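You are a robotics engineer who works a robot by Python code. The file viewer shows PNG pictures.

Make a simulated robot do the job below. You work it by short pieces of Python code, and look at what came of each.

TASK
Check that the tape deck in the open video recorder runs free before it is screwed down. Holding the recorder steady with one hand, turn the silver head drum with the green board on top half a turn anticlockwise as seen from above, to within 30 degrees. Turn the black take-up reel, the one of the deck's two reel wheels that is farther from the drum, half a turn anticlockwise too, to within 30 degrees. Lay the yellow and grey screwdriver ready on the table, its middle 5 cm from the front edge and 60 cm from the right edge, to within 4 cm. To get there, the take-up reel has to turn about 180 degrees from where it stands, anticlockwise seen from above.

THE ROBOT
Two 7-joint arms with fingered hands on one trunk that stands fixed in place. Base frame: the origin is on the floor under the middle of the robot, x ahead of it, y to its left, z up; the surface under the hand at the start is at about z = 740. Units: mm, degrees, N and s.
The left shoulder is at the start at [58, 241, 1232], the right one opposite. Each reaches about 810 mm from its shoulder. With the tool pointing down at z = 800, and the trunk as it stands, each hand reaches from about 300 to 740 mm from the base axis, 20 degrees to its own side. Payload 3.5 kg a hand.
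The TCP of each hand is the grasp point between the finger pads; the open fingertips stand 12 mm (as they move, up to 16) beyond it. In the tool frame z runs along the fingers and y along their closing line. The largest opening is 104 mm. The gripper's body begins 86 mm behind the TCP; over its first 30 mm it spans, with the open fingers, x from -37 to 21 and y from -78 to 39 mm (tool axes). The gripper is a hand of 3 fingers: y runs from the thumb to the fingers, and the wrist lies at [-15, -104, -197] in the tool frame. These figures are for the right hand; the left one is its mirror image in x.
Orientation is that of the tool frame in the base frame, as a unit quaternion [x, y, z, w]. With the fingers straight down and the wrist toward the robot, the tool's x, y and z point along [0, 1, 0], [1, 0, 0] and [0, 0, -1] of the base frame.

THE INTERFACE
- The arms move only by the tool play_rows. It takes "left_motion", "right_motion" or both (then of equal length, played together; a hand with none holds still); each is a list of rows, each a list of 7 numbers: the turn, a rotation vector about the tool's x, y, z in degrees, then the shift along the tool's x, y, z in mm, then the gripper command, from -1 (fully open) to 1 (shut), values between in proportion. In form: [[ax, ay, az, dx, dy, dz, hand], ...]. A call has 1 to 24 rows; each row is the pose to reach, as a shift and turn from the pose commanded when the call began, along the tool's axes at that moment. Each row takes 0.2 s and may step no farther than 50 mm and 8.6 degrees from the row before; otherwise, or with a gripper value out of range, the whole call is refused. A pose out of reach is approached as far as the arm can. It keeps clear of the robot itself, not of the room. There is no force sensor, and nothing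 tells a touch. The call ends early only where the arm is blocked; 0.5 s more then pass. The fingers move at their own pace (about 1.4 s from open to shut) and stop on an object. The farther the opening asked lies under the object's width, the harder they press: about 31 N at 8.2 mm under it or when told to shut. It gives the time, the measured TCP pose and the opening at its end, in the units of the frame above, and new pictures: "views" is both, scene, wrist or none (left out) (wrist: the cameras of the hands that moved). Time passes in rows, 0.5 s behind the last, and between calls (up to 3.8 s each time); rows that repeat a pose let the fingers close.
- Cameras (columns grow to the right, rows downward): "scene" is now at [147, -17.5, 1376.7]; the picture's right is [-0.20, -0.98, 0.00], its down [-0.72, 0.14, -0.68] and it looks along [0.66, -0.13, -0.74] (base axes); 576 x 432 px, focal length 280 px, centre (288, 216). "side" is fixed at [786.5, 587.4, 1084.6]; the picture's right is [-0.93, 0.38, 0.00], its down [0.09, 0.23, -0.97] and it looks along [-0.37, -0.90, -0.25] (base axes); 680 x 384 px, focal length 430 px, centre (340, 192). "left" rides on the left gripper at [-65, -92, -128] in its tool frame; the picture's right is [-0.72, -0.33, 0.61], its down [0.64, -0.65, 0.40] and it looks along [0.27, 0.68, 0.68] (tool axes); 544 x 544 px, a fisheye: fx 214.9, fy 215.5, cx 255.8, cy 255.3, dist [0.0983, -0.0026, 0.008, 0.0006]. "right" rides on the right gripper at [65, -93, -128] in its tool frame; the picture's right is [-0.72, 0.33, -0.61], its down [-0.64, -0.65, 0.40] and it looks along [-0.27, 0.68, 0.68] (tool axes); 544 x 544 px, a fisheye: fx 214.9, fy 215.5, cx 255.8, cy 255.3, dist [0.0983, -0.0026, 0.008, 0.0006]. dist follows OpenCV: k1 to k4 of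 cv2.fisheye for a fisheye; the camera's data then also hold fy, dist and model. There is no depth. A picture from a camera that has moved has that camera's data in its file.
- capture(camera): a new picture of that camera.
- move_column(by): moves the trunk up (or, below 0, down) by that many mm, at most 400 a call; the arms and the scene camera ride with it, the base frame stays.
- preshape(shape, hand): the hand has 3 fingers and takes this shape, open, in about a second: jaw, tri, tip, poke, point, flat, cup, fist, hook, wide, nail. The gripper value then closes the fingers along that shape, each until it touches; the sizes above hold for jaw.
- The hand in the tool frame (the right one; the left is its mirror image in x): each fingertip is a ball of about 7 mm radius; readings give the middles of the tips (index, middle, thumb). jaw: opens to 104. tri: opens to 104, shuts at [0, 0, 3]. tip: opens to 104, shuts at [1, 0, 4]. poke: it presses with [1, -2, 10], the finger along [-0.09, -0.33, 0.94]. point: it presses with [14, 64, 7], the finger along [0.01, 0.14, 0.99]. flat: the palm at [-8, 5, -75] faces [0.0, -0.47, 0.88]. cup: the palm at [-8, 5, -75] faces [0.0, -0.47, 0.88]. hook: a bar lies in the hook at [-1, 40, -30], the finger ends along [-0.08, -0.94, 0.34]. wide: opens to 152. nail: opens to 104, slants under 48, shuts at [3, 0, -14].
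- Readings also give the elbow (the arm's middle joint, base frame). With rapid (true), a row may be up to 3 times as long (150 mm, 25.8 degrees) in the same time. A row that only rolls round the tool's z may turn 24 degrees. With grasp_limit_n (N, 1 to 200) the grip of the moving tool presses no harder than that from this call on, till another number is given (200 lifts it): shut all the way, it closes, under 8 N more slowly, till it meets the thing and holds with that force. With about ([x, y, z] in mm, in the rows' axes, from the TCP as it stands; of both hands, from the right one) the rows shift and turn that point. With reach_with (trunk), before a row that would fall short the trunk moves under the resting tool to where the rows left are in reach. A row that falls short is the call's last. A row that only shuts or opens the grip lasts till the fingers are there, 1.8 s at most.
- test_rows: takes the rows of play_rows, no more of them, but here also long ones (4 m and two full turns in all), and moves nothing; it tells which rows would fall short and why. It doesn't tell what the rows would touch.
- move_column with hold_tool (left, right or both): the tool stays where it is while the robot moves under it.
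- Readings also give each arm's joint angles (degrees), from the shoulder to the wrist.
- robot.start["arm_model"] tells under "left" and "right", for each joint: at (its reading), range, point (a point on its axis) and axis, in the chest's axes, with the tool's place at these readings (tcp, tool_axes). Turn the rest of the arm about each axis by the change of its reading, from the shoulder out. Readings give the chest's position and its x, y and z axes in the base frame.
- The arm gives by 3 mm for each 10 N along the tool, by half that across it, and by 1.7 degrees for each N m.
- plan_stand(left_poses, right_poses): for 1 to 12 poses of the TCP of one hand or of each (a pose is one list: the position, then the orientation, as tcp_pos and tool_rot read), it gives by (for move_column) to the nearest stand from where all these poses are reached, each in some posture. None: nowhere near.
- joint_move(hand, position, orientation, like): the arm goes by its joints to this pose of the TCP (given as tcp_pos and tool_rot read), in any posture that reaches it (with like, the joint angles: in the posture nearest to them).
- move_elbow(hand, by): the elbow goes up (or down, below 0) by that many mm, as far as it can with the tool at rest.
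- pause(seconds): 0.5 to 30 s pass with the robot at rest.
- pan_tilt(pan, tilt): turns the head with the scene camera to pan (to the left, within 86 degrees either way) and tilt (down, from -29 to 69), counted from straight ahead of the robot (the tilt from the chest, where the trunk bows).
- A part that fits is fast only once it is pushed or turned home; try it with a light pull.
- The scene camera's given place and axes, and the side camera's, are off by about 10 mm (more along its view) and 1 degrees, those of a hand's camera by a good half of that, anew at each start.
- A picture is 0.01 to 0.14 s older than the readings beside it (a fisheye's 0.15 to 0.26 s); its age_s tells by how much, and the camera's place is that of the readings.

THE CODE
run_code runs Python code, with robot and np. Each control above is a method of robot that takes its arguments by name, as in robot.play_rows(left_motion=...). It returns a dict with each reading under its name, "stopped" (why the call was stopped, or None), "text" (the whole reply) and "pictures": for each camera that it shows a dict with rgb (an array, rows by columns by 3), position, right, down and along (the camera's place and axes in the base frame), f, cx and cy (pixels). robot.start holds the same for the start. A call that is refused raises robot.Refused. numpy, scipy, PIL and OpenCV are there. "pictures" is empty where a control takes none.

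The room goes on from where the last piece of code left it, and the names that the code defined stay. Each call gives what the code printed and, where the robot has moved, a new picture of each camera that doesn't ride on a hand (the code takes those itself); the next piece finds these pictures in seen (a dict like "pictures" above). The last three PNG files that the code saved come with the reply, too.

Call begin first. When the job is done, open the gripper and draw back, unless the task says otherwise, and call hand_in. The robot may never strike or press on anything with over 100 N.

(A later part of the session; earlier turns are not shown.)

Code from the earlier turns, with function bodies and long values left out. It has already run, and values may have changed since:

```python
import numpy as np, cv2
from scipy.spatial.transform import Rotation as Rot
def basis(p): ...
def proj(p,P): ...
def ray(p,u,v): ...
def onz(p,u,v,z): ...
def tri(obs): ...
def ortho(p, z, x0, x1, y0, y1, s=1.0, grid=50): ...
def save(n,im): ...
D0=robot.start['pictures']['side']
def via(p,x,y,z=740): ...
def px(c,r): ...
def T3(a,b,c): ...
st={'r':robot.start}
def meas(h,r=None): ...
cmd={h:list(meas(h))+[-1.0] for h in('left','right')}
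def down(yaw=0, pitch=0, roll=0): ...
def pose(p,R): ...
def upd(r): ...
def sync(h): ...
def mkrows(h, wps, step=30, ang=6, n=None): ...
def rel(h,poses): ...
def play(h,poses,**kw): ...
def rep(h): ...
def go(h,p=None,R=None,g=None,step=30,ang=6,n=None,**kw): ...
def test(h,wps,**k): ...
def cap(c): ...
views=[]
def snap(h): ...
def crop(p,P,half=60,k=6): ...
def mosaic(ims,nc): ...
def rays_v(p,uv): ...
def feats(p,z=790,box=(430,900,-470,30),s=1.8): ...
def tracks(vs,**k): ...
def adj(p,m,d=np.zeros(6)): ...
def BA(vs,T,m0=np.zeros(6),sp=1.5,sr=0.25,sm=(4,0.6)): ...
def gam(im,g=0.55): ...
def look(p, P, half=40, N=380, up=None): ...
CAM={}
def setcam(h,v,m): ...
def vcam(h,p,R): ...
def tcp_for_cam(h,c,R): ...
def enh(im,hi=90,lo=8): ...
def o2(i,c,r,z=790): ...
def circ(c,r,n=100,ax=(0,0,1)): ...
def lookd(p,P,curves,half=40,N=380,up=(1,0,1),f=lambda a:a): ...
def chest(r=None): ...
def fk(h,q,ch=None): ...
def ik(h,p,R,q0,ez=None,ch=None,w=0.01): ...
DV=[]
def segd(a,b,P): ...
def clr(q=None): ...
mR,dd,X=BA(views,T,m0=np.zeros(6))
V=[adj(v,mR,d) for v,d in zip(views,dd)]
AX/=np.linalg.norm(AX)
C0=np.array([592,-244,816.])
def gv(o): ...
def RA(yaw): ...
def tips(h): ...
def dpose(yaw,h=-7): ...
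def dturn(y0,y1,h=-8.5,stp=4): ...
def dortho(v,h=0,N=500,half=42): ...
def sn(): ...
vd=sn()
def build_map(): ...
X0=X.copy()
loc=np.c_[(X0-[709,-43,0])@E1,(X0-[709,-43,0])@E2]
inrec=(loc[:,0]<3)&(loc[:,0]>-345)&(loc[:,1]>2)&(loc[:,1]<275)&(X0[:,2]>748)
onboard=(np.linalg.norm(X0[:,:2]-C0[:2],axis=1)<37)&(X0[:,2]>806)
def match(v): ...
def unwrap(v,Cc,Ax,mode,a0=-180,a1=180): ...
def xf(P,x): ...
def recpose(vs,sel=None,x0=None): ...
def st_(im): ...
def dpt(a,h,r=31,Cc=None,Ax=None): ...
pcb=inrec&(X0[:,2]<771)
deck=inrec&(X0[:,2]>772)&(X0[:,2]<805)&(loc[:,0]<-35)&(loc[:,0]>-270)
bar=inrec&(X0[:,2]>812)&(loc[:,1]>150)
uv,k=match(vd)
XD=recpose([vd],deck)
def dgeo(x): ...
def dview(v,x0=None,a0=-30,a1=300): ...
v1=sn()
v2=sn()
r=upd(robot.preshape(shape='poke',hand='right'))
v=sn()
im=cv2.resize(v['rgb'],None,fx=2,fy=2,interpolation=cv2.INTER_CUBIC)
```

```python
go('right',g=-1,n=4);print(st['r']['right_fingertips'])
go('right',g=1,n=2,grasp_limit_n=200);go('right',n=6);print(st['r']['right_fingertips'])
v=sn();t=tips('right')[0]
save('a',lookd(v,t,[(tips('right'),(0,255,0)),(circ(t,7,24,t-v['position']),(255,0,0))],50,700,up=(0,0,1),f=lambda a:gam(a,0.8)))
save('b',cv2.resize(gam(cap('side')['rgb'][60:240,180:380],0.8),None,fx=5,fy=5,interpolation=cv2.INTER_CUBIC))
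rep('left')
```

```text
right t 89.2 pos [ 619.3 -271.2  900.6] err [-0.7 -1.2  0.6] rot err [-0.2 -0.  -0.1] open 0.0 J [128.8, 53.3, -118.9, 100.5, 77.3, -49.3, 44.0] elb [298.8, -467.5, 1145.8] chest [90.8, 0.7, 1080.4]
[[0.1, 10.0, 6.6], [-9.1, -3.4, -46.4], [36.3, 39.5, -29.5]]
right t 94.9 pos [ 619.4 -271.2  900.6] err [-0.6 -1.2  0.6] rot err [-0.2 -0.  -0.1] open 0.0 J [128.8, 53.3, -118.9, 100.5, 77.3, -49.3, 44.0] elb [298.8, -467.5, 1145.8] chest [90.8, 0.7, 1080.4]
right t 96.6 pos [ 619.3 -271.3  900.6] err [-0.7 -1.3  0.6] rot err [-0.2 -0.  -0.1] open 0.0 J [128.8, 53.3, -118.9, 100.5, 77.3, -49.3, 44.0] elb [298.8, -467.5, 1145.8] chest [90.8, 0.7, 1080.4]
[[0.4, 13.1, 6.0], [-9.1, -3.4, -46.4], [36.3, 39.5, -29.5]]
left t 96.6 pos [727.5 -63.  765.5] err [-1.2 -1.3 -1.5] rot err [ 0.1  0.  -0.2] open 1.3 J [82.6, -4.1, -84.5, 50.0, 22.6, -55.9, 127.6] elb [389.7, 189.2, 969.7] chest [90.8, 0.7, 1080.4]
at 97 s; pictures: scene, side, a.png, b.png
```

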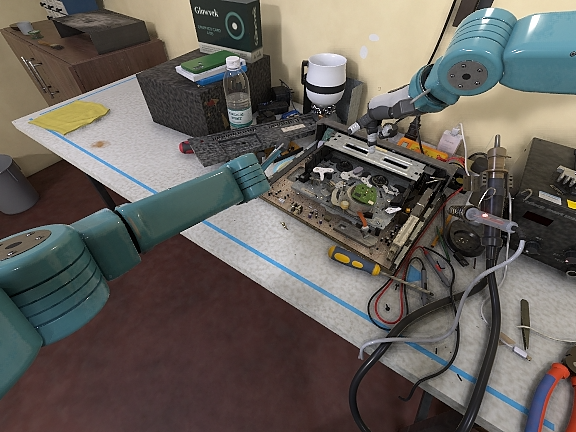

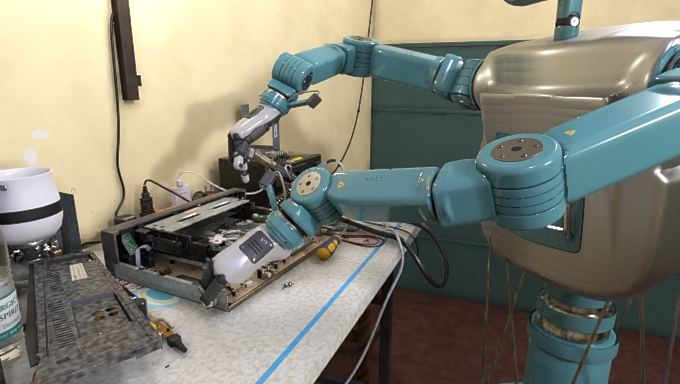

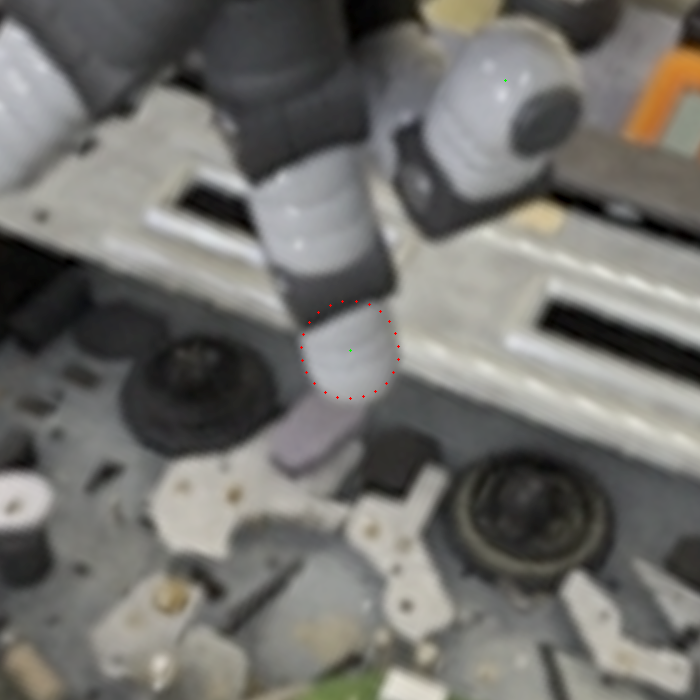

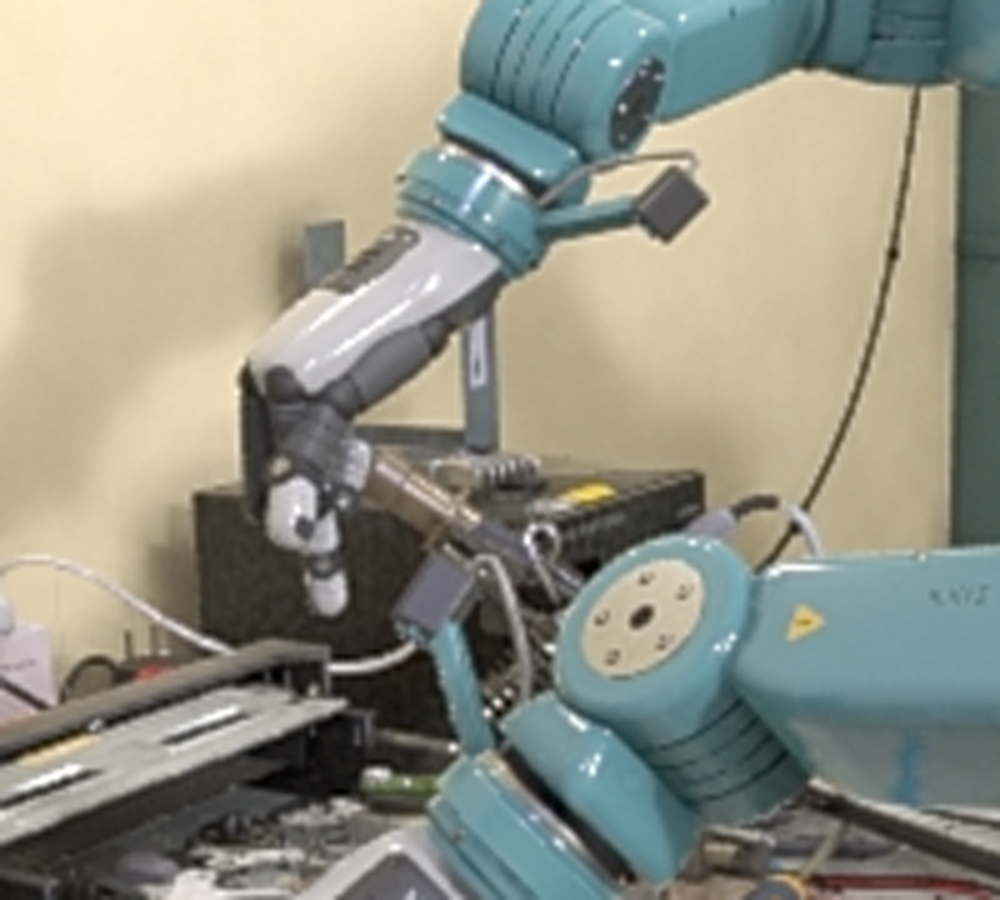

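```python
for i in range(5):
    upd(robot.pause(seconds=0.7));print(st['r']['t'],st['r']['right_fingertips'],st['r']['left_opening'],st['r']['left_fingertips'])
```

```text
97.3 [[0.4, 13.1, 6.0], [-9.1, -3.4, -46.4], [36.7, 40.1, -30.8]] 1.3 [[-5.8, 5.6, 4.5], [10.4, 7.4, 5.1], [-0.4, -5.5, 1.8]]
98.0 [[0.4, 13.1, 6.0], [-9.1, -3.4, -46.4], [36.4, 38.8, -30.2]] 1.6 [[-5.8, 5.6, 4.5], [9.7, 7.1, 4.5], [-0.4, -5.5, 1.8]]
98.7 [[0.4, 13.1, 6.0], [-9.1, -3.4, -46.4], [36.4, 38.8, -30.2]] 1.8 [[-5.8, 5.6, 4.5], [9.7, 7.1, 4.5], [-0.4, -5.5, 1.8]]
99.4 [[0.4, 13.1, 6.0], [-9.1, -3.4, -46.4], [36.4, 39.9, -31.1]] 1.8 [[-5.8, 5.6, 4.5], [9.7, 7.1, 4.5], [-0.4, -5.5, 1.8]]
100.1 [[0.4, 13.1, 6.0], [-9.1, -3.4, -46.4], [36.0, 39.2, -29.6]] 1.8 [[-5.8, 5.6, 4.5], [9.7, 7.1, 4.5], [-0.4, -5.5, 1.8]]
at 100 s; pictures: scene, side
```

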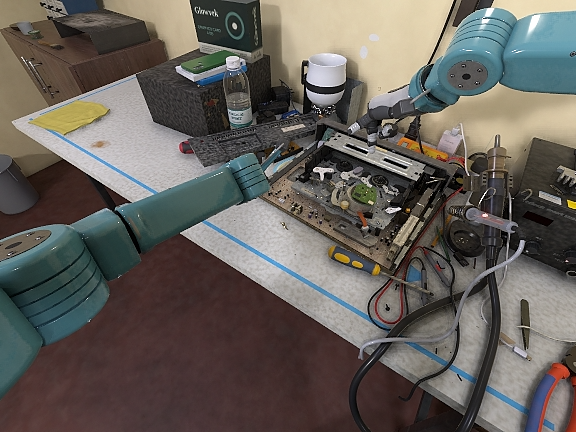

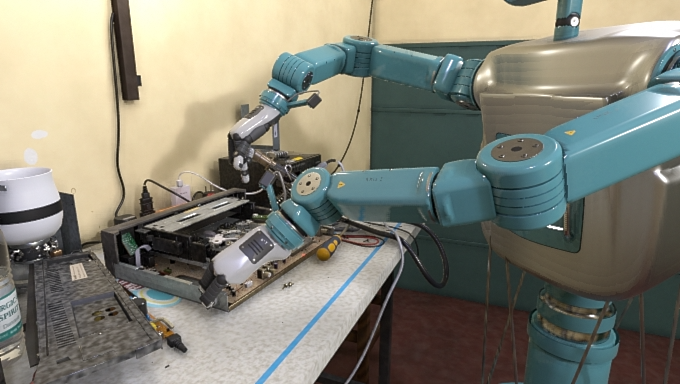

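```python
r=upd(robot.preshape(shape='jaw',hand='right'));cmd['right'][2]=-1
upd(robot.pause(seconds=1));print(st['r']['right_fingertips'])
r=upd(robot.preshape(shape='poke',hand='right'));print(st['r']['right_fingertips'])
for i in range(3):
    upd(robot.pause(seconds=0.8));print(st['r']['t'],st['r']['right_fingertips'])
v=sn();t=tips('right')[0]
save('a',lookd(v,t,[(tips('right'),(0,255,0)),(circ(t,7,24,t-v['position']),(255,0,0))],80,700,up=(0,0,1),f=lambda a:gam(a,0.8)))
```

```text
[[5.0, 57.5, 3.0], [-11.9, 59.5, 4.0], [36.3, 42.0, -33.2]]
[[0.8, 3.7, 5.0], [-8.8, -2.9, -42.2], [11.4, 0.6, -35.9]]
104.6 [[2.4, -1.3, 3.1], [-8.8, -4.4, -47.2], [5.8, -3.0, -41.1]]
105.4 [[3.6, -0.4, 3.2], [-8.8, -4.4, -47.2], [5.8, -3.0, -41.1]]
106.2 [[3.6, -0.4, 3.2], [-8.8, -4.4, -47.2], [5.8, -3.0, -41.1]]
at 106 s; pictures: scene, side, a.png
```

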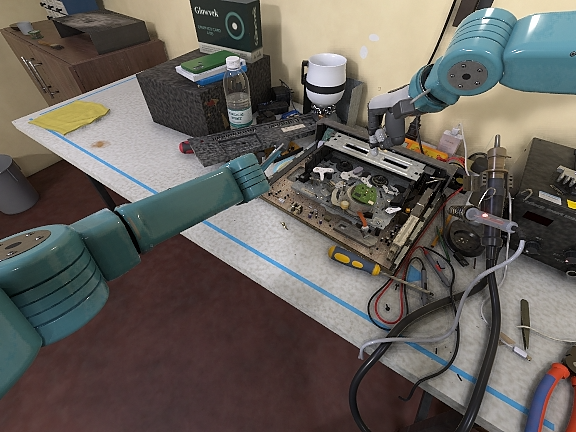

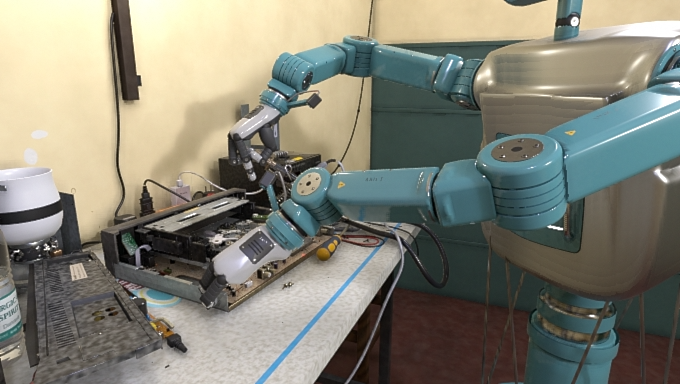

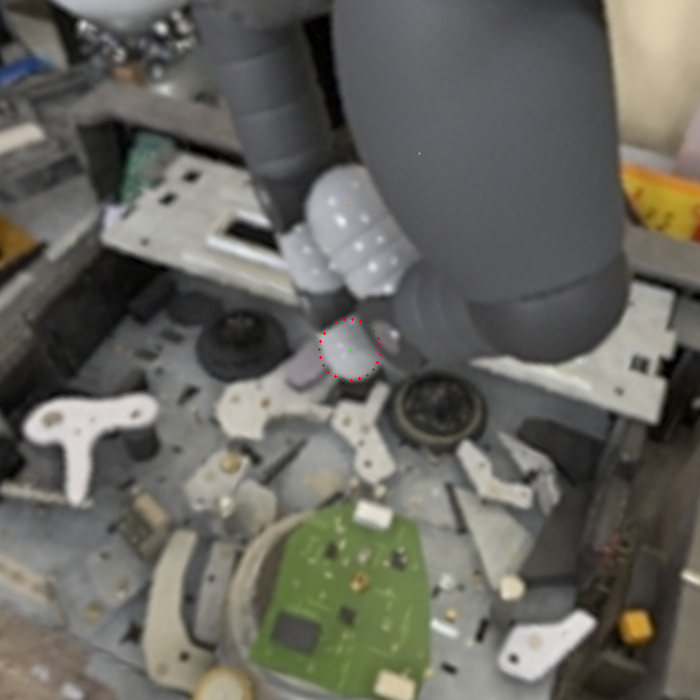

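```python
BALL=np.array([3.0,-0.5,3.2])
UD=np.cross([0,1,0],AX);UD/=np.linalg.norm(UD);WD=np.cross(AX,UD)
def xinv(P,x): return Rot.from_rotvec(np.radians(x[3:])).inv().apply(np.asarray(P,float)-C0-x[:3])+C0
def dpolar(P): 
    q=P-C0;return np.array([np.hypot(q@UD,q@WD),np.degrees(np.arctan2(q@WD,q@UD)),q@AX])
XD=np.array([4.7,-9.9,1.2,0,0,1.9])
def fpose(a,h,r=32.5,x=None):
    x=XD if x is None else x
    R=Rot.from_rotvec(np.radians(x[3:]))*RA(a-20);return xf(dpt(a,h,r),x)-R.apply(BALL),R
def where(show=True):
    v=sn();x=recpose([v],deck|onboard,XD);p,R=meas('right')
    b=p+R.apply(st['r']['right_fingertips'][0]);bc=cmd['right'][0]+cmd['right'][1].apply(BALL)
    print('ball(r,a,h)',dpolar(xinv(b,x)),'cmd',dpolar(xinv(bc,x)),'tip',st['r']['right_fingertips'][0]);return v,x
test('right',[(*fpose(17,30),None),(*fpose(17,-2),None),(*fpose(50,-2),None),(*fpose(81,-2),None)])
go('right',*fpose(17,35),step=20)
go('right',*fpose(17,6),step=10);go('right',n=1)
v,x=where();t=tips('right')[0]
save('a',lookd(v,t,[(circ(t,7,24,t-v['position']),(255,0,0))],50,700,up=(0,0,1),f=lambda a:gam(a,0.8)))
```

```text
every row is in reach
right fingertips at the last pose, as now bent (base frame): [[601.0, -221.0, 821.0], [607.0, -238.0, 869.0], [594.0, -229.0, 864.0]]
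right t 107.2 pos [ 624.3 -252.2  855.9] err [-1.4 -0.  -1.8] rot err [-0.1  0.1  0.2] open 0.0 J [121.8, 53.2, -119.5, 103.0, 62.8, -43.8, 68.8] elb [303.0, -467.2, 1123.8] chest [88.8, -0.6, 1081.8]
right t 108.1 pos [ 627.4 -247.7  829.7] err [0.1 0.1 0.6] rot err [-0.2  0.1  0.3] open 0.0 J [117.5, 51.9, -119.2, 101.7, 58.0, -41.9, 72.1] elb [313.4, -460.5, 1107.9] chest [88.7, -0.7, 1081.8]
right t 108.4 pos [ 627.2 -247.7  829.7] err [-0.1  0.1  0.6] rot err [-0.2  0.1  0.3] open 0.0 J [117.5, 51.9, -119.2, 101.7, 58.0, -41.9, 72.1] elb [313.4, -460.5, 1107.9] chest [88.7, -0.7, 1081.8]
inl 34 / 61 med 0.89 x [4.69, -9.94, 0.12, 0.12, 0.15, 1.76]
ball(r,a,h) [32.9 18.8  7.7] cmd [32.6 17.5  7.1] tip [3.6, -0.4, 3.2]
at 108 s; pictures: scene, side, a.png
```

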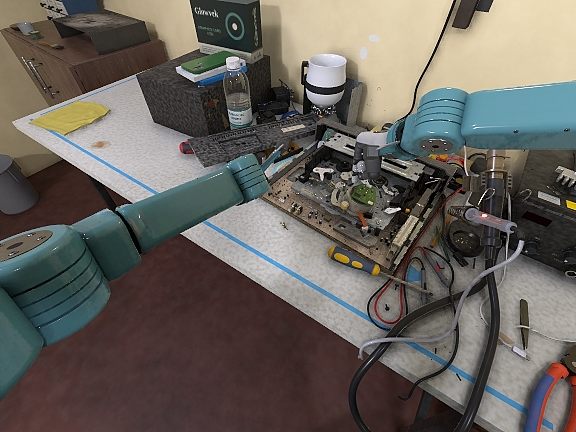

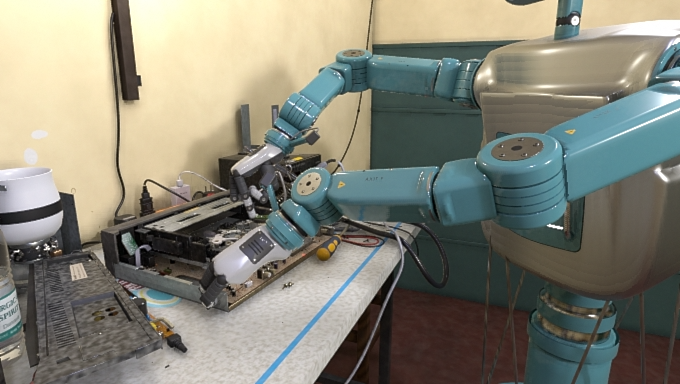

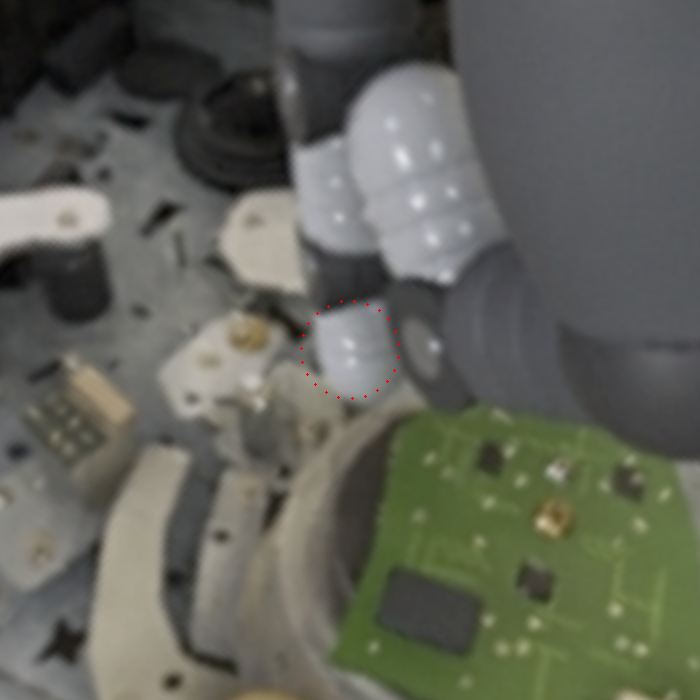

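```python
for h in(1,-1,-2.5,-4):
    play('right',[(*fpose(17,h),-1)]*3);print('h',h,'tcp err',meas('right')[0]-cmd['right'][0]);v,x=where()
t=tips('right')[0]
save('a',lookd(v,t,[(circ(t,7,24,t-v['position']),(255,0,0))],50,700,up=(0,0,1),f=lambda a:gam(a,0.8)))
```

```text
h 1 tcp err [-0.1  0.6  1. ]
inl 41 / 65 med 0.82 x [5.1, -9.03, -1.45, 0.15, 0.11, 1.86]
ball(r,a,h) [32.6 18.7  4.7] cmd [32.1 16.4  3.8] tip [3.6, -0.4, 3.2]
h -1 tcp err [ 0.2 -0.   0.1]
inl 45 / 77 med 0.86 x [4.29, -10.75, 0.87, 0.18, 0.1, 1.82]
ball(r,a,h) [33.6 19.1 -0.7] cmd [33.2 18.3 -0.8] tip [3.6, -0.4, 3.2]
h -2.5 tcp err [-0.4  0.4  1.9]
inl 44 / 76 med 0.83 x [5.17, -10.74, -0.46, 0.09, 0.17, 1.88]
ball(r,a,h) [32.8 21.2  0.9] cmd [32.5 19.1 -0.9] tip [3.6, -0.4, 3.2]
h -4 tcp err [-0.9 -1.1  0.8]
inl 40 / 71 med 0.77 x [4.19, -11.27, 1.02, 0.02, 0.02, 1.25]
ball(r,a,h) [32.6 19.5 -3.2] cmd [33.5 19.6 -4.1] tip [3.6, -0.4, 3.2]
at 111 s; pictures: scene, side, a.png
```

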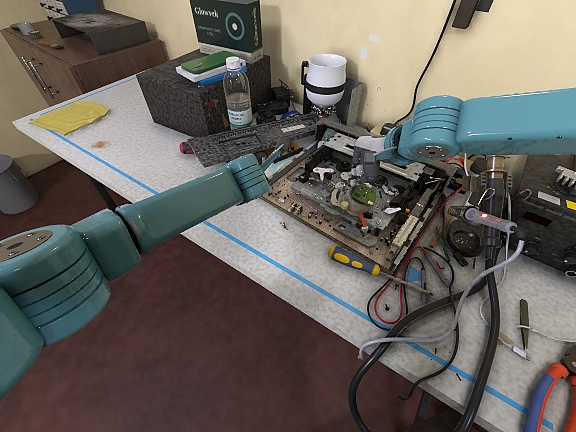

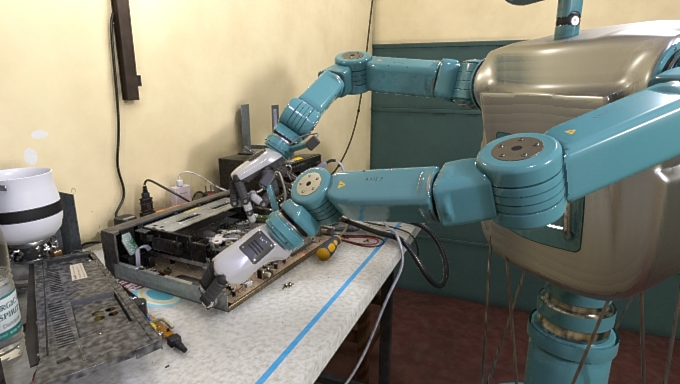

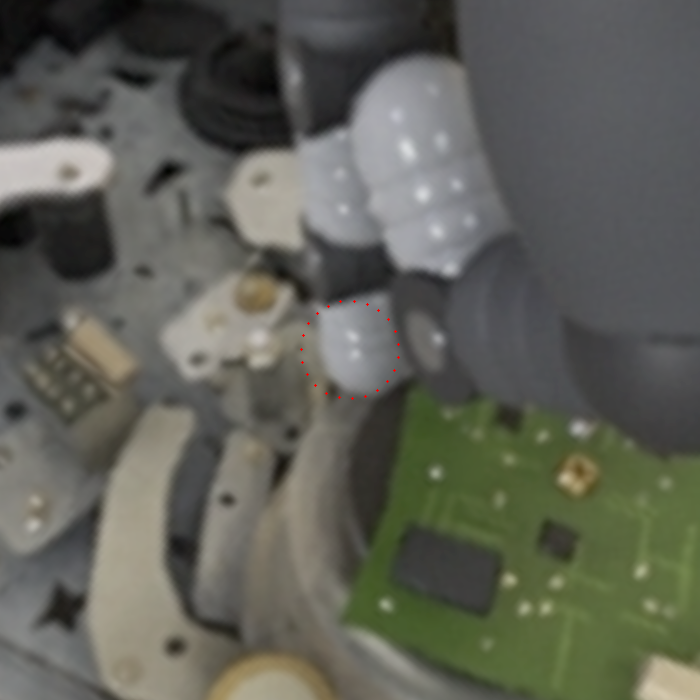

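```python
cs=np.array([v['R'].inv().apply(adj(v,mR)['position']-v['tcp']) for v in views]);print(cs.mean(0),cs.std(0).round(2).tolist())
Ms=Rot.from_matrix([v['R'].inv().apply(basis(adj(v,mR))).T for v in views]);Mm=Ms.mean();print(np.degrees((Ms*Mm.inv()).as_rotvec()).std(0).round(2).tolist())
CAM['right']=(cs.mean(0),Mm.as_matrix().T,CAM['right'][2])
def sn():
    p=cap('right');t,R=meas('right');q=vcam('right',t,R);q['rgb']=p['rgb'];q['tcp']=t;q['R']=R;return q
v,x=where()
t=tips('right')[0]
save('a',lookd(v,t,[(circ(t,7,24,t-v['position']),(255,0,0))],50,700,up=(0,0,1),f=lambda a:gam(a,0.8)))
```

```text
[  62.1  -88.6 -123.6] [1.01, 0.89, 0.87]
[0.1, 0.06, 0.07]
inl 44 / 78 med 0.86 x [4.13, -9.63, 0.16, -0.03, 0.14, 1.52]
ball(r,a,h) [32.2 16.7 -2. ] cmd [33.1 16.9 -2.9] tip [3.6, -0.4, 3.2]
at 111 s; pictures: a.png
```

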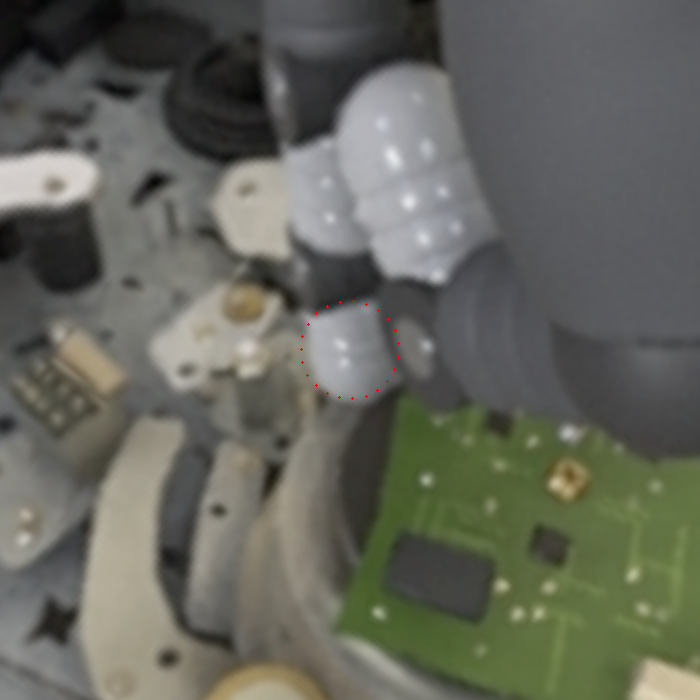

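```python
for h in(-2.5,-4,-5.2,-6.4):
    play('right',[(*fpose(17,h),-1)]*3);print('h',h,'tcp err',meas('right')[0]-cmd['right'][0]);v,x=where()
t=tips('right')[0]
save('a',lookd(v,t,[(circ(t,7,24,t-v['position']),(255,0,0))],50,700,up=(0,0,1),f=lambda a:gam(a,0.8)))
```

```text
h -2.5 tcp err [ 0.5 -0.9  1.3]
inl 43 / 67 med 0.67 x [5.92, -9.85, 0.79, 0.16, 0.27, 1.99]
ball(r,a,h) [31.9 17.  -0.5] cmd [31.4 17.7 -1.9] tip [3.6, -0.4, 3.2]
h -4 tcp err [-0.6 -0.2  0.7]
inl 36 / 70 med 1.03 x [4.72, -9.34, -0.07, 0.08, 0.22, 2.04]
ball(r,a,h) [32.2 17.4 -1.9] cmd [32.4 16.2 -2.5] tip [3.6, -0.4, 3.2]
h -5.2 tcp err [ 0.7 -0.8  0.4]
inl 39 / 61 med 0.72 x [5.43, -9.16, 0.2, -0.01, 0.27, 2.0]
ball(r,a,h) [32.6 12.5 -2.9] cmd [31.7 16.3 -3.9] tip [2.0, 0.3, 2.7]
h -6.4 tcp err [-0.5 -0.2  0.3]
inl 33 / 55 med 0.77 x [4.16, -9.36, -0.21, 0.07, 0.17, 2.06]
ball(r,a,h) [32.9 13.8 -4. ] cmd [33.  16.  -4.9] tip [2.0, 0.3, 2.7]
at 115 s; pictures: scene, side, a.png
```

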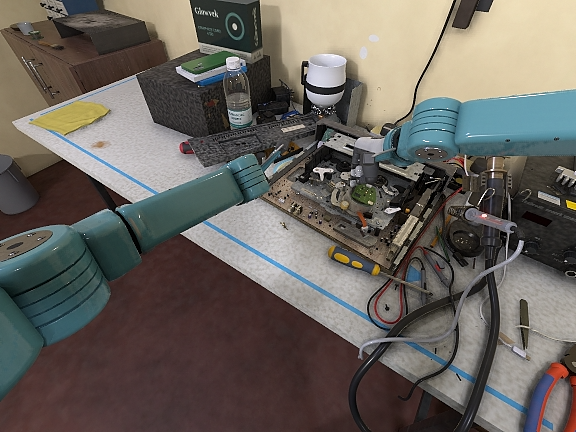

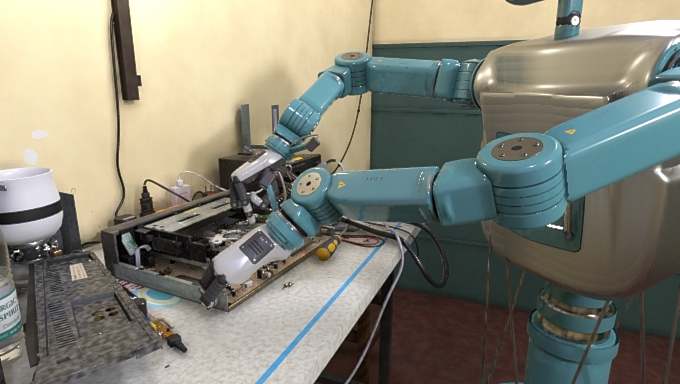

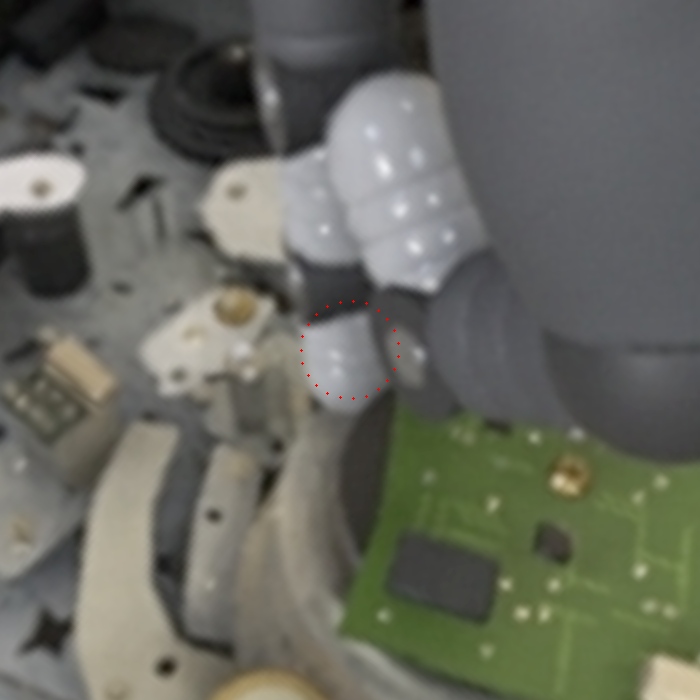

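```python
HP=-7.0
def stroke(a0,a1,h,stp=3.5):
    k=int(np.ceil(abs(a1-a0)/stp));ps=[(*fpose(a,h),-1) for a in np.linspace(a0,a1,k+1)]
    r=play('right',ps+[ps[-1]]);rep('right');return r
stroke(17,49,HP);v,x=where();t=tips('right')[0];print(clr())
save('a',lookd(v,t,[(circ(t,7,24,t-v['position']),(255,0,0))],50,700,up=(0,0,1),f=lambda a:gam(a,0.8)))
save('b',dview(v)[0])
```

```text
right t 117.5 pos [ 618.9 -230.9  819.1] err [-0.2 -0.2  1. ] rot err [ 0.1 -0.1 -0.1] open 0.0 J [116.4, 53.3, -121.2, 95.6, 91.5, -23.3, 13.4] elb [309.1, -465.7, 1101.8] chest [89.3, -0.2, 1080.0]
inl 19 / 57 med 23.23 x [3.75, -10.35, 1.38, -0.09, 0.38, 1.81]
ball(r,a,h) [33.7 46.4 -5.6] cmd [33.5 48.3 -7.1] tip [2.0, 0.3, 2.7]
152.6457408561751
inl 19 / 57 med 23.23 x [3.75, -10.35, 1.38, -0.09, 0.38, 1.81]
at 117 s; pictures: scene, side, a.png, b.png
```

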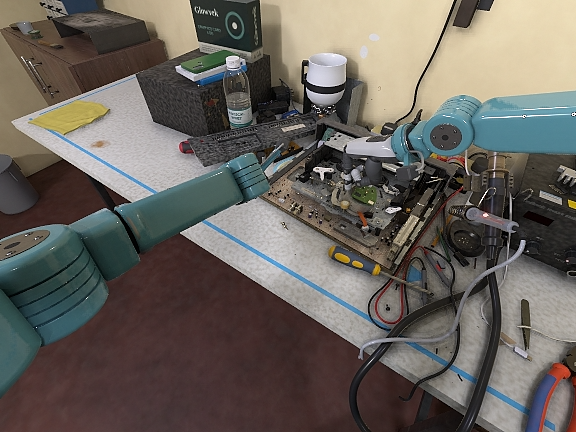

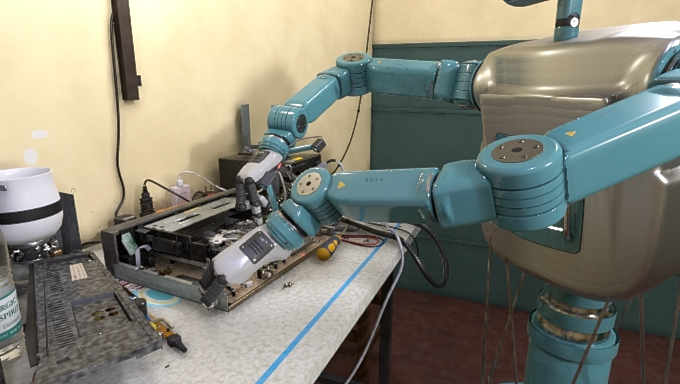

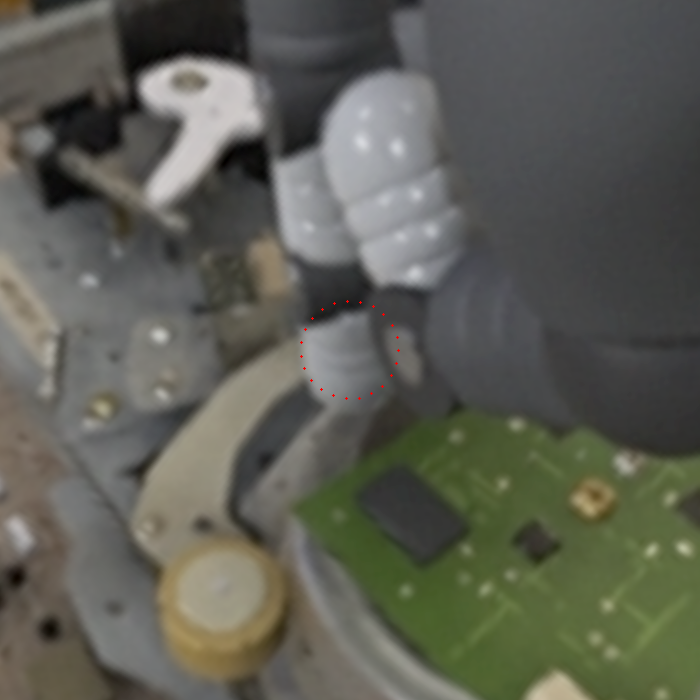

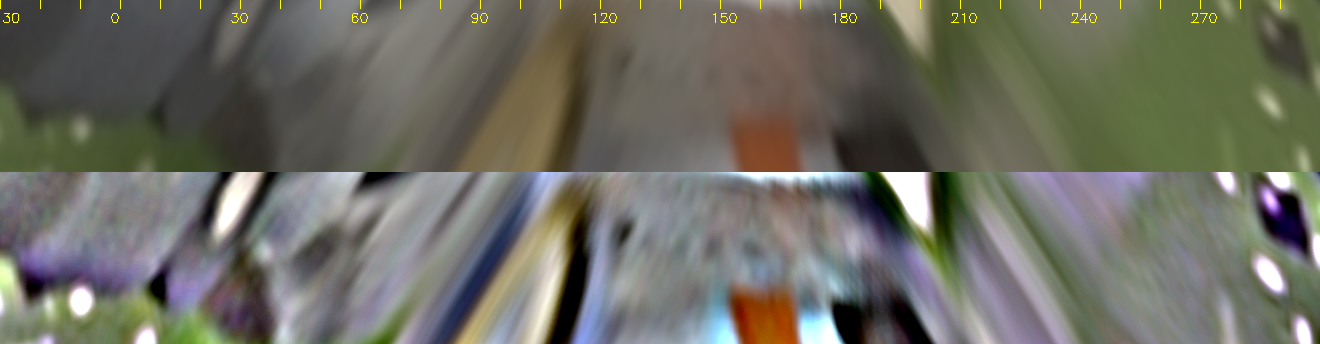

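```python
stroke(49,79,HP);v,x=where();t=tips('right')[0];print(clr())
save('a',lookd(v,t,[(circ(t,7,24,t-v['position']),(255,0,0))],50,700,up=(0,0,1),f=lambda a:gam(a,0.8)))
go('right',*fpose(79,8),step=5)
go('right',*fpose(79,45),step=15)
go('right',DV[0][0]+[5,-10,12],DV[0][1],step=20);print(clr());upd(robot.pause(seconds=0.5));v1=sn()
save('b',dview(v1)[0])
save('c',gam(look(v1,xf([592,-243,800],XD),42,750,up=[0,0,1]),0.8));rep('left')
```

```text
right t 120.2 pos [ 604.3 -223.1  818.4] err [-0.3 -0.5 -0.1] rot err [-0.1 -0.  -0.3] open 0.0 J [102.2, 53.7, -101.2, 85.2, 123.9, -40.4, -47.6] elb [307.8, -469.0, 1063.3] chest [89.4, -0.3, 1079.9]
inl 20 / 57 med 3.67 x [5.8, -10.18, -1.7, -0.07, 0.09, 1.55]
ball(r,a,h) [36.7 77.4 -5.1] cmd [33.1 81.1 -4.1] tip [2.1, 4.3, 4.2]
140.78497252495788
right t 121.4 pos [ 602.3 -225.3  833.4] err [-1.5 -0.4  0.1] rot err [-0.1 -0.  -0.3] open 0.0 J [103.8, 54.5, -100.7, 86.2, 123.3, -41.9, -46.0] elb [309.9, -468.5, 1063.7] chest [89.4, -0.3, 1079.9]
right t 122.4 pos [ 601.3 -229.4  870.7] err [-0.5  1.   0.8] rot err [-0.1 -0.  -0.3] open 0.0 J [108.8, 55.9, -101.2, 87.6, 123.9, -45.2, -43.6] elb [301.9, -475.4, 1078.2] chest [89.5, -0.2, 1079.6]
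right t 125.2 pos [ 632.2 -308.1  868.2] err [ 0.7 -1.5  1.6] rot err [ 0.5 -0.   0.1] open 0.0 J [91.2, 64.2, -95.8, 119.1, -0.6, -62.7, 87.2] elb [262.4, -497.0, 1036.4] chest [89.3, -0.4, 1080.3]
103.64667168400756
inl 33 / 73 med 1.54 x [5.97, -9.4, 1.67, 0.04, 0.09, 1.94]
left t 125.7 pos [727.2 -62.7 765.2] err [-1.5 -1.  -1.8] rot err [ 0.1  0.  -0.2] open 1.2 J [82.6, -3.9, -84.5, 50.4, 22.6, -56.1, 127.6] elb [387.7, 192.7, 963.3] chest [89.3, -0.3, 1080.2]
at 126 s; pictures: scene, side, a.png, b.png, c.png
```

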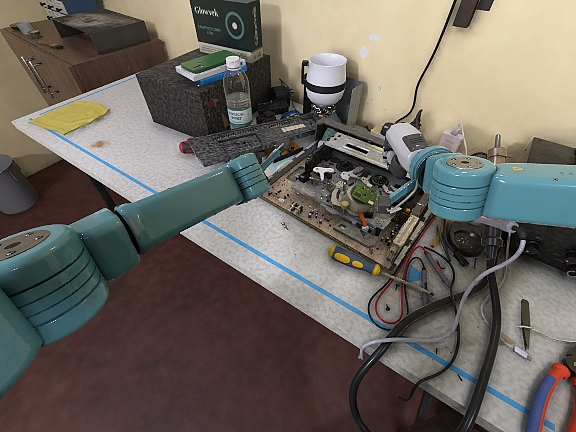

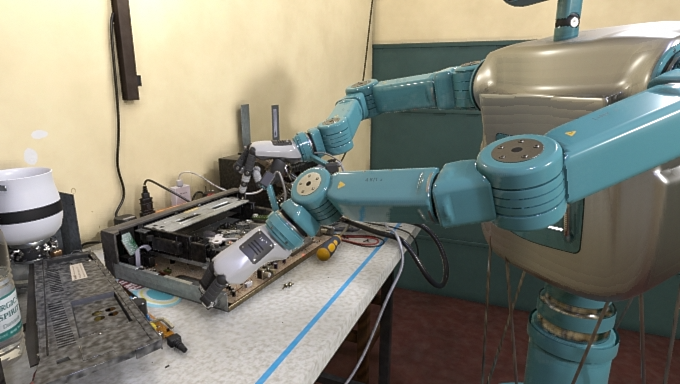

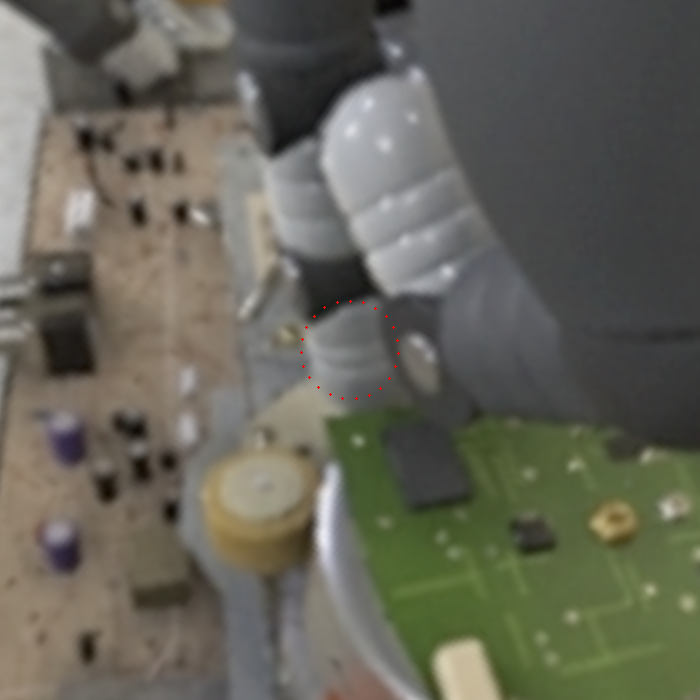

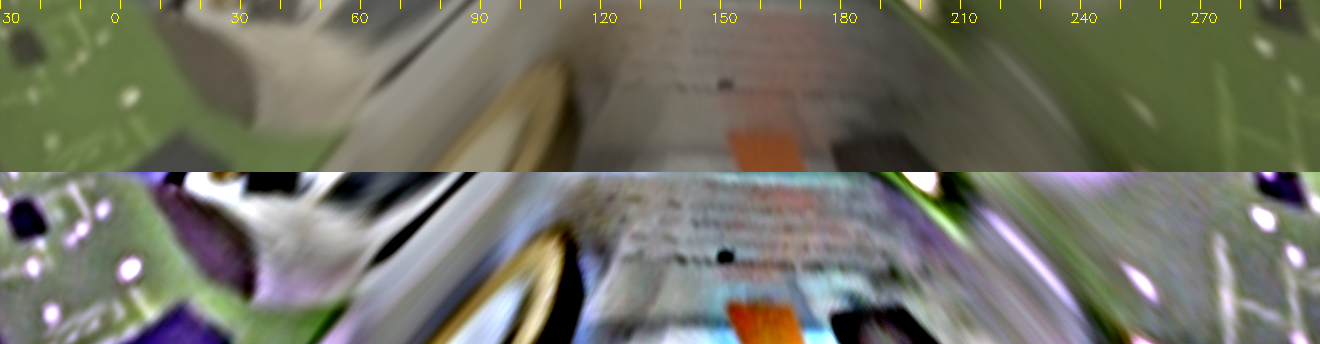

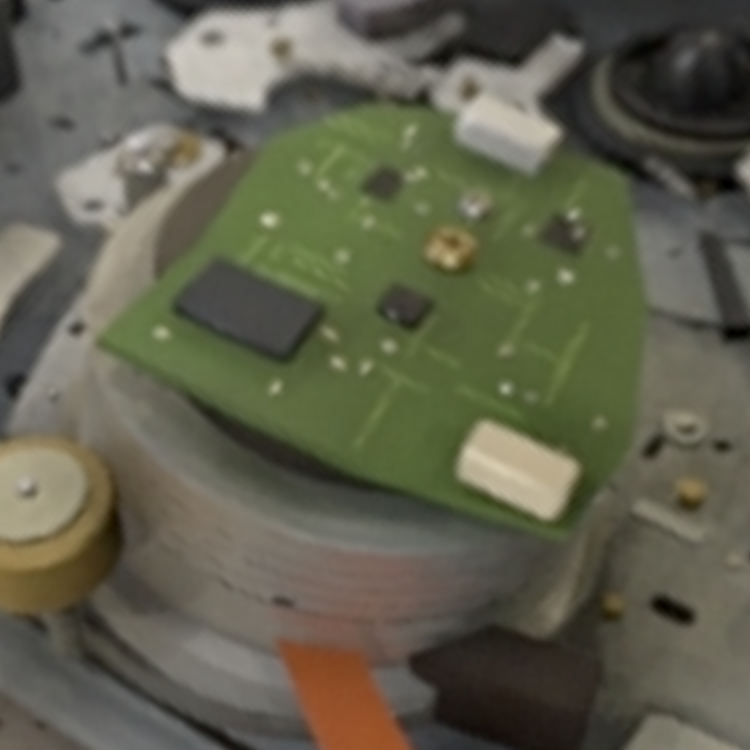

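```python
r=upd(robot.move_elbow(hand='right',by=70));rep('right')
go('right',*fpose(14,45),step=20)
go('right',*fpose(14,5),step=10);v,x=where()
go('right',*fpose(14,-2),step=3);v,x=where()
go('right',*fpose(14,HP),step=2);v,x=where()
stroke(14,44,HP);v,x=where();save('a',dview(v)[0])
stroke(44,72,HP);v,x=where();print(clr())
go('right',*fpose(72,8),step=5)
go('right',*fpose(72,45),step=15)
```

```text
right t 127.1 pos [ 632.9 -306.7  866. ] err [ 1.4 -0.1 -0.6] rot err [ 0.3 -0.   0. ] open 0.0 J [120.8, 57.5, -132.4, 119.0, -0.6, -62.9, 106.0] elb [285.8, -483.5, 1105.0] chest [89.5, -0.2, 1080.0]
right t 129.0 pos [ 625.6 -256.5  867.7] err [ 0.1 -1.2  0.3] rot err [0.1 0.1 0.3] open 0.0 J [124.2, 52.9, -120.5, 103.3, 63.9, -45.8, 71.4] elb [301.4, -467.2, 1131.9] chest [89.4, -0.4, 1081.6]
right t 130.4 pos [ 627.5 -250.4  826.3] err [-0.2 -1.1 -1.6] rot err [0.  0.  0.2] open 0.0 J [118.0, 51.3, -120.2, 101.9, 56.7, -43.3, 76.7] elb [315.0, -459.8, 1108.7] chest [89.5, -0.4, 1081.5]
inl 50 / 79 med 0.76 x [4.62, -9.05, -3.0, 0.0, 0.17, 1.82]
ball(r,a,h) [32.3  9.   8.1] cmd [32.7 13.6  9.4] tip [1.7, 0.1, 3.0]
right t 131.3 pos [ 626.7 -248.5  821.3] err [-1.4 -0.2  0.3] rot err [0.  0.  0.1] open 0.0 J [117.0, 50.9, -120.1, 101.5, 55.6, -42.9, 77.4] elb [314.8, -459.9, 1106.6] chest [89.5, -0.4, 1081.5]
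inl 41 / 77 med 0.98 x [3.11, -8.0, -1.74, 0.15, 0.17, 1.8]
ball(r,a,h) [32.7  8.7  1.8] cmd [33.8 10.9  1.2] tip [1.7, 0.1, 3.0]
right t 132.2 pos [ 628.5 -248.7  817.5] err [ 0.2 -1.2  1.4] rot err [0.  0.  0.1] open 0.0 J [116.3, 50.7, -119.9, 101.1, 54.9, -42.6, 77.8] elb [316.6, -458.6, 1106.8] chest [89.4, -0.4, 1081.5]
inl 40 / 71 med 1.03 x [5.18, -9.57, 0.26, 0.03, 0.28, 1.76]
ball(r,a,h) [32.2  9.8 -4.1] cmd [32.1 14.1 -5.9] tip [1.7, 0.1, 3.0]
right t 134.8 pos [ 621.9 -232.6  818.6] err [0.8 0.1 0.7] rot err [-0.  -0.2 -0.2] open 0.0 J [117.0, 52.8, -122.3, 96.9, 81.1, -24.0, 27.9] elb [310.9, -466.2, 1110.2] chest [89.5, -0.3, 1081.2]
inl 25 / 52 med 1.49 x [5.16, -9.91, 0.87, -0.01, 0.27, 1.78]
ball(r,a,h) [31.8 41.7 -6. ] cmd [32.3 44.8 -6.5] tip [1.4, -1.3, 3.3]
inl 25 / 52 med 1.49 x [5.16, -9.91, 0.87, -0.01, 0.27, 1.78]
right t 137.3 pos [ 609.1 -223.   818.8] err [0.7 0.8 0.2] rot err [0.1 0.  0.2] open 0.0 J [102.7, 54.3, -102.5, 87.4, 118.9, -36.3, -37.6] elb [307.5, -469.0, 1064.6] chest [89.6, -0.4, 1081.2]
inl 20 / 59 med 30.52 x [6.43, -9.75, -0.48, -0.24, 0.21, 1.52]
ball(r,a,h) [33.5 72.1 -5.6] cmd [32.2 75.2 -5.1] tip [1.9, 0.2, 3.8]
140.53004867958842
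right t 138.6 pos [ 607.6 -226.4  833. ] err [ 0.1 -0.3 -0.4] rot err [ 0.2 -0.   0.1] open 0.0 J [106.7, 55.2, -104.9, 88.6, 120.3, -36.9, -37.0] elb [305.6, -471.3, 1073.0] chest [90.5, 0.7, 1079.0]
right t 139.7 pos [ 604.5 -232.   869.3] err [-1.  -0.4 -0.6] rot err [0.1 0.  0.3] open 0.0 J [110.3, 57.0, -103.2, 90.1, 119.7, -41.4, -34.2] elb [295.2, -476.9, 1085.5] chest [90.5, 0.7, 1079.0]
at 140 s; pictures: scene, side, a.png
```

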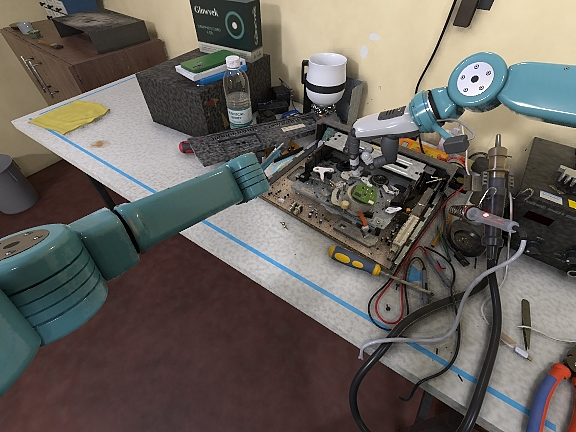

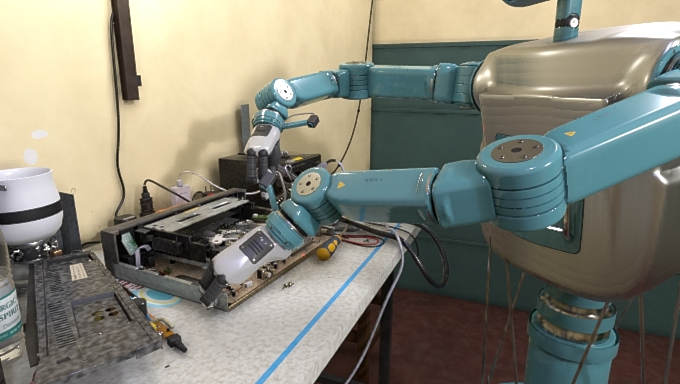

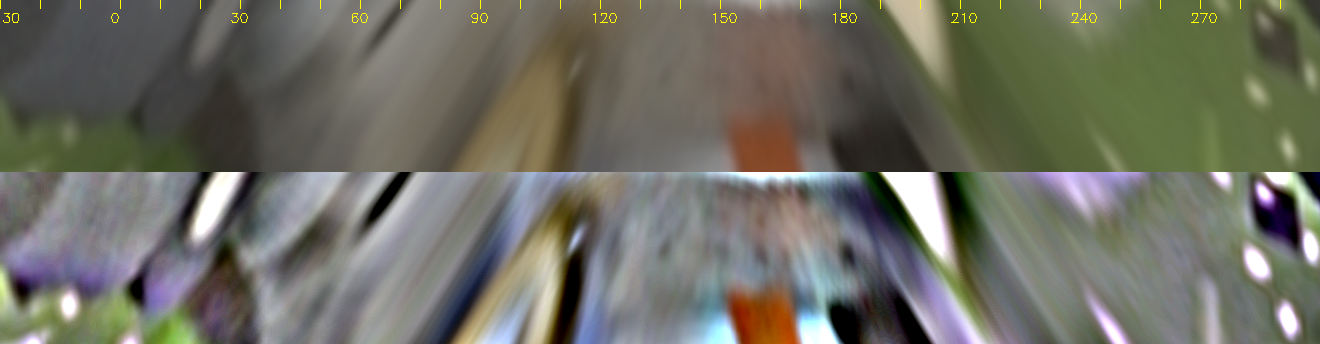

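```python
go('right',[630,-280,895],down(25,-15,-5),step=20)
r=upd(robot.move_elbow(hand='right',by=50));rep('right')
R=down(15,-32,-10);p=tcp_for_cam('right',[490,-285,915],R)
q,e,pts=ik('right',p,R,np.array(st['r']['right_joint angles']),ez=1090);print(p,q,clr(q))
go('right',p,R,step=15);print(clr());upd(robot.pause(seconds=0.5));v1=sn()
go('right',[680,-270,900],down(5,-5,0),step=20)
go('right',[725,-245,885],down(0),step=20);upd(robot.pause(seconds=0.5));v2=sn()
save('a',np.vstack([dview(v1)[0],dview(v2)[0]]))
save('c',gam(look(v1,xf([592,-243,800],XD),42,750,up=[0,0,1]),0.7));rep('left')
```

```text
right t 141.4 pos [ 628.5 -280.7  894.7] err [-1.5 -0.7 -0.3] rot err [ 0.2 -0.  -0.3] open 0.0 J [121.9, 63.4, -115.3, 106.2, 63.2, -32.4, 34.6] elb [263.5, -501.1, 1113.6] chest [89.1, 0.0, 1082.0]
right t 142.6 pos [ 628.6 -280.5  894.4] err [-1.4 -0.5 -0.6] rot err [ 0.2 -0.  -0.3] open 0.0 J [141.2, 55.9, -141.6, 106.4, 60.4, -21.1, 47.7] elb [271.0, -483.3, 1164.1] chest [90.0, -0.6, 1078.6]
[ 640.8 -330.2  867.9] [ 118.8   68.5 -125.9  111.9   -1.1  -33.5   92. ] 104.33155956547773
right t 143.8 pos [ 641.2 -328.9  867.8] err [ 0.4  1.3 -0.1] rot err [ 0.3  0.  -0.1] open 0.0 J [108.3, 70.5, -113.1, 111.8, 3.0, -33.4, 84.2] elb [235.3, -515.4, 1072.6] chest [90.3, -0.1, 1079.7]
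104.0671240603834
right t 145.7 pos [ 679.4 -271.1  898.5] err [-0.6 -1.1 -1.5] rot err [ 0.1  0.1 -0.1] open 0.0 J [125.9, 45.7, -120.0, 88.8, 74.5, -43.8, 48.9] elb [328.6, -439.0, 1148.4] chest [90.2, -0.3, 1079.7]
right t 146.7 pos [ 724.7 -244.9  885.2] err [-0.3  0.1  0.2] rot err [-0. -0.  0.] open 0.0 J [120.4, 31.7, -118.8, 68.5, 85.4, -46.9, 43.5] elb [373.4, -376.9, 1136.6] chest [90.2, -0.2, 1080.1]
inl 32 / 59 med 1.02 x [6.38, -8.62, -0.24, 0.21, 0.04, 1.82]
inl 105 / 155 med 0.58 x [5.19, -8.47, 1.31, -0.05, 0.37, 1.76]
left t 147.2 pos [729.1 -62.7 766.4] err [ 0.4 -1.  -0.6] rot err [ 0.2 -0.  -0.2] open 1.6 J [82.8, -4.0, -84.7, 50.1, 22.8, -55.9, 127.7] elb [387.6, 191.0, 967.7] chest [90.1, -0.2, 1080.1]
at 147 s; pictures: scene, side, a.png, c.png
```

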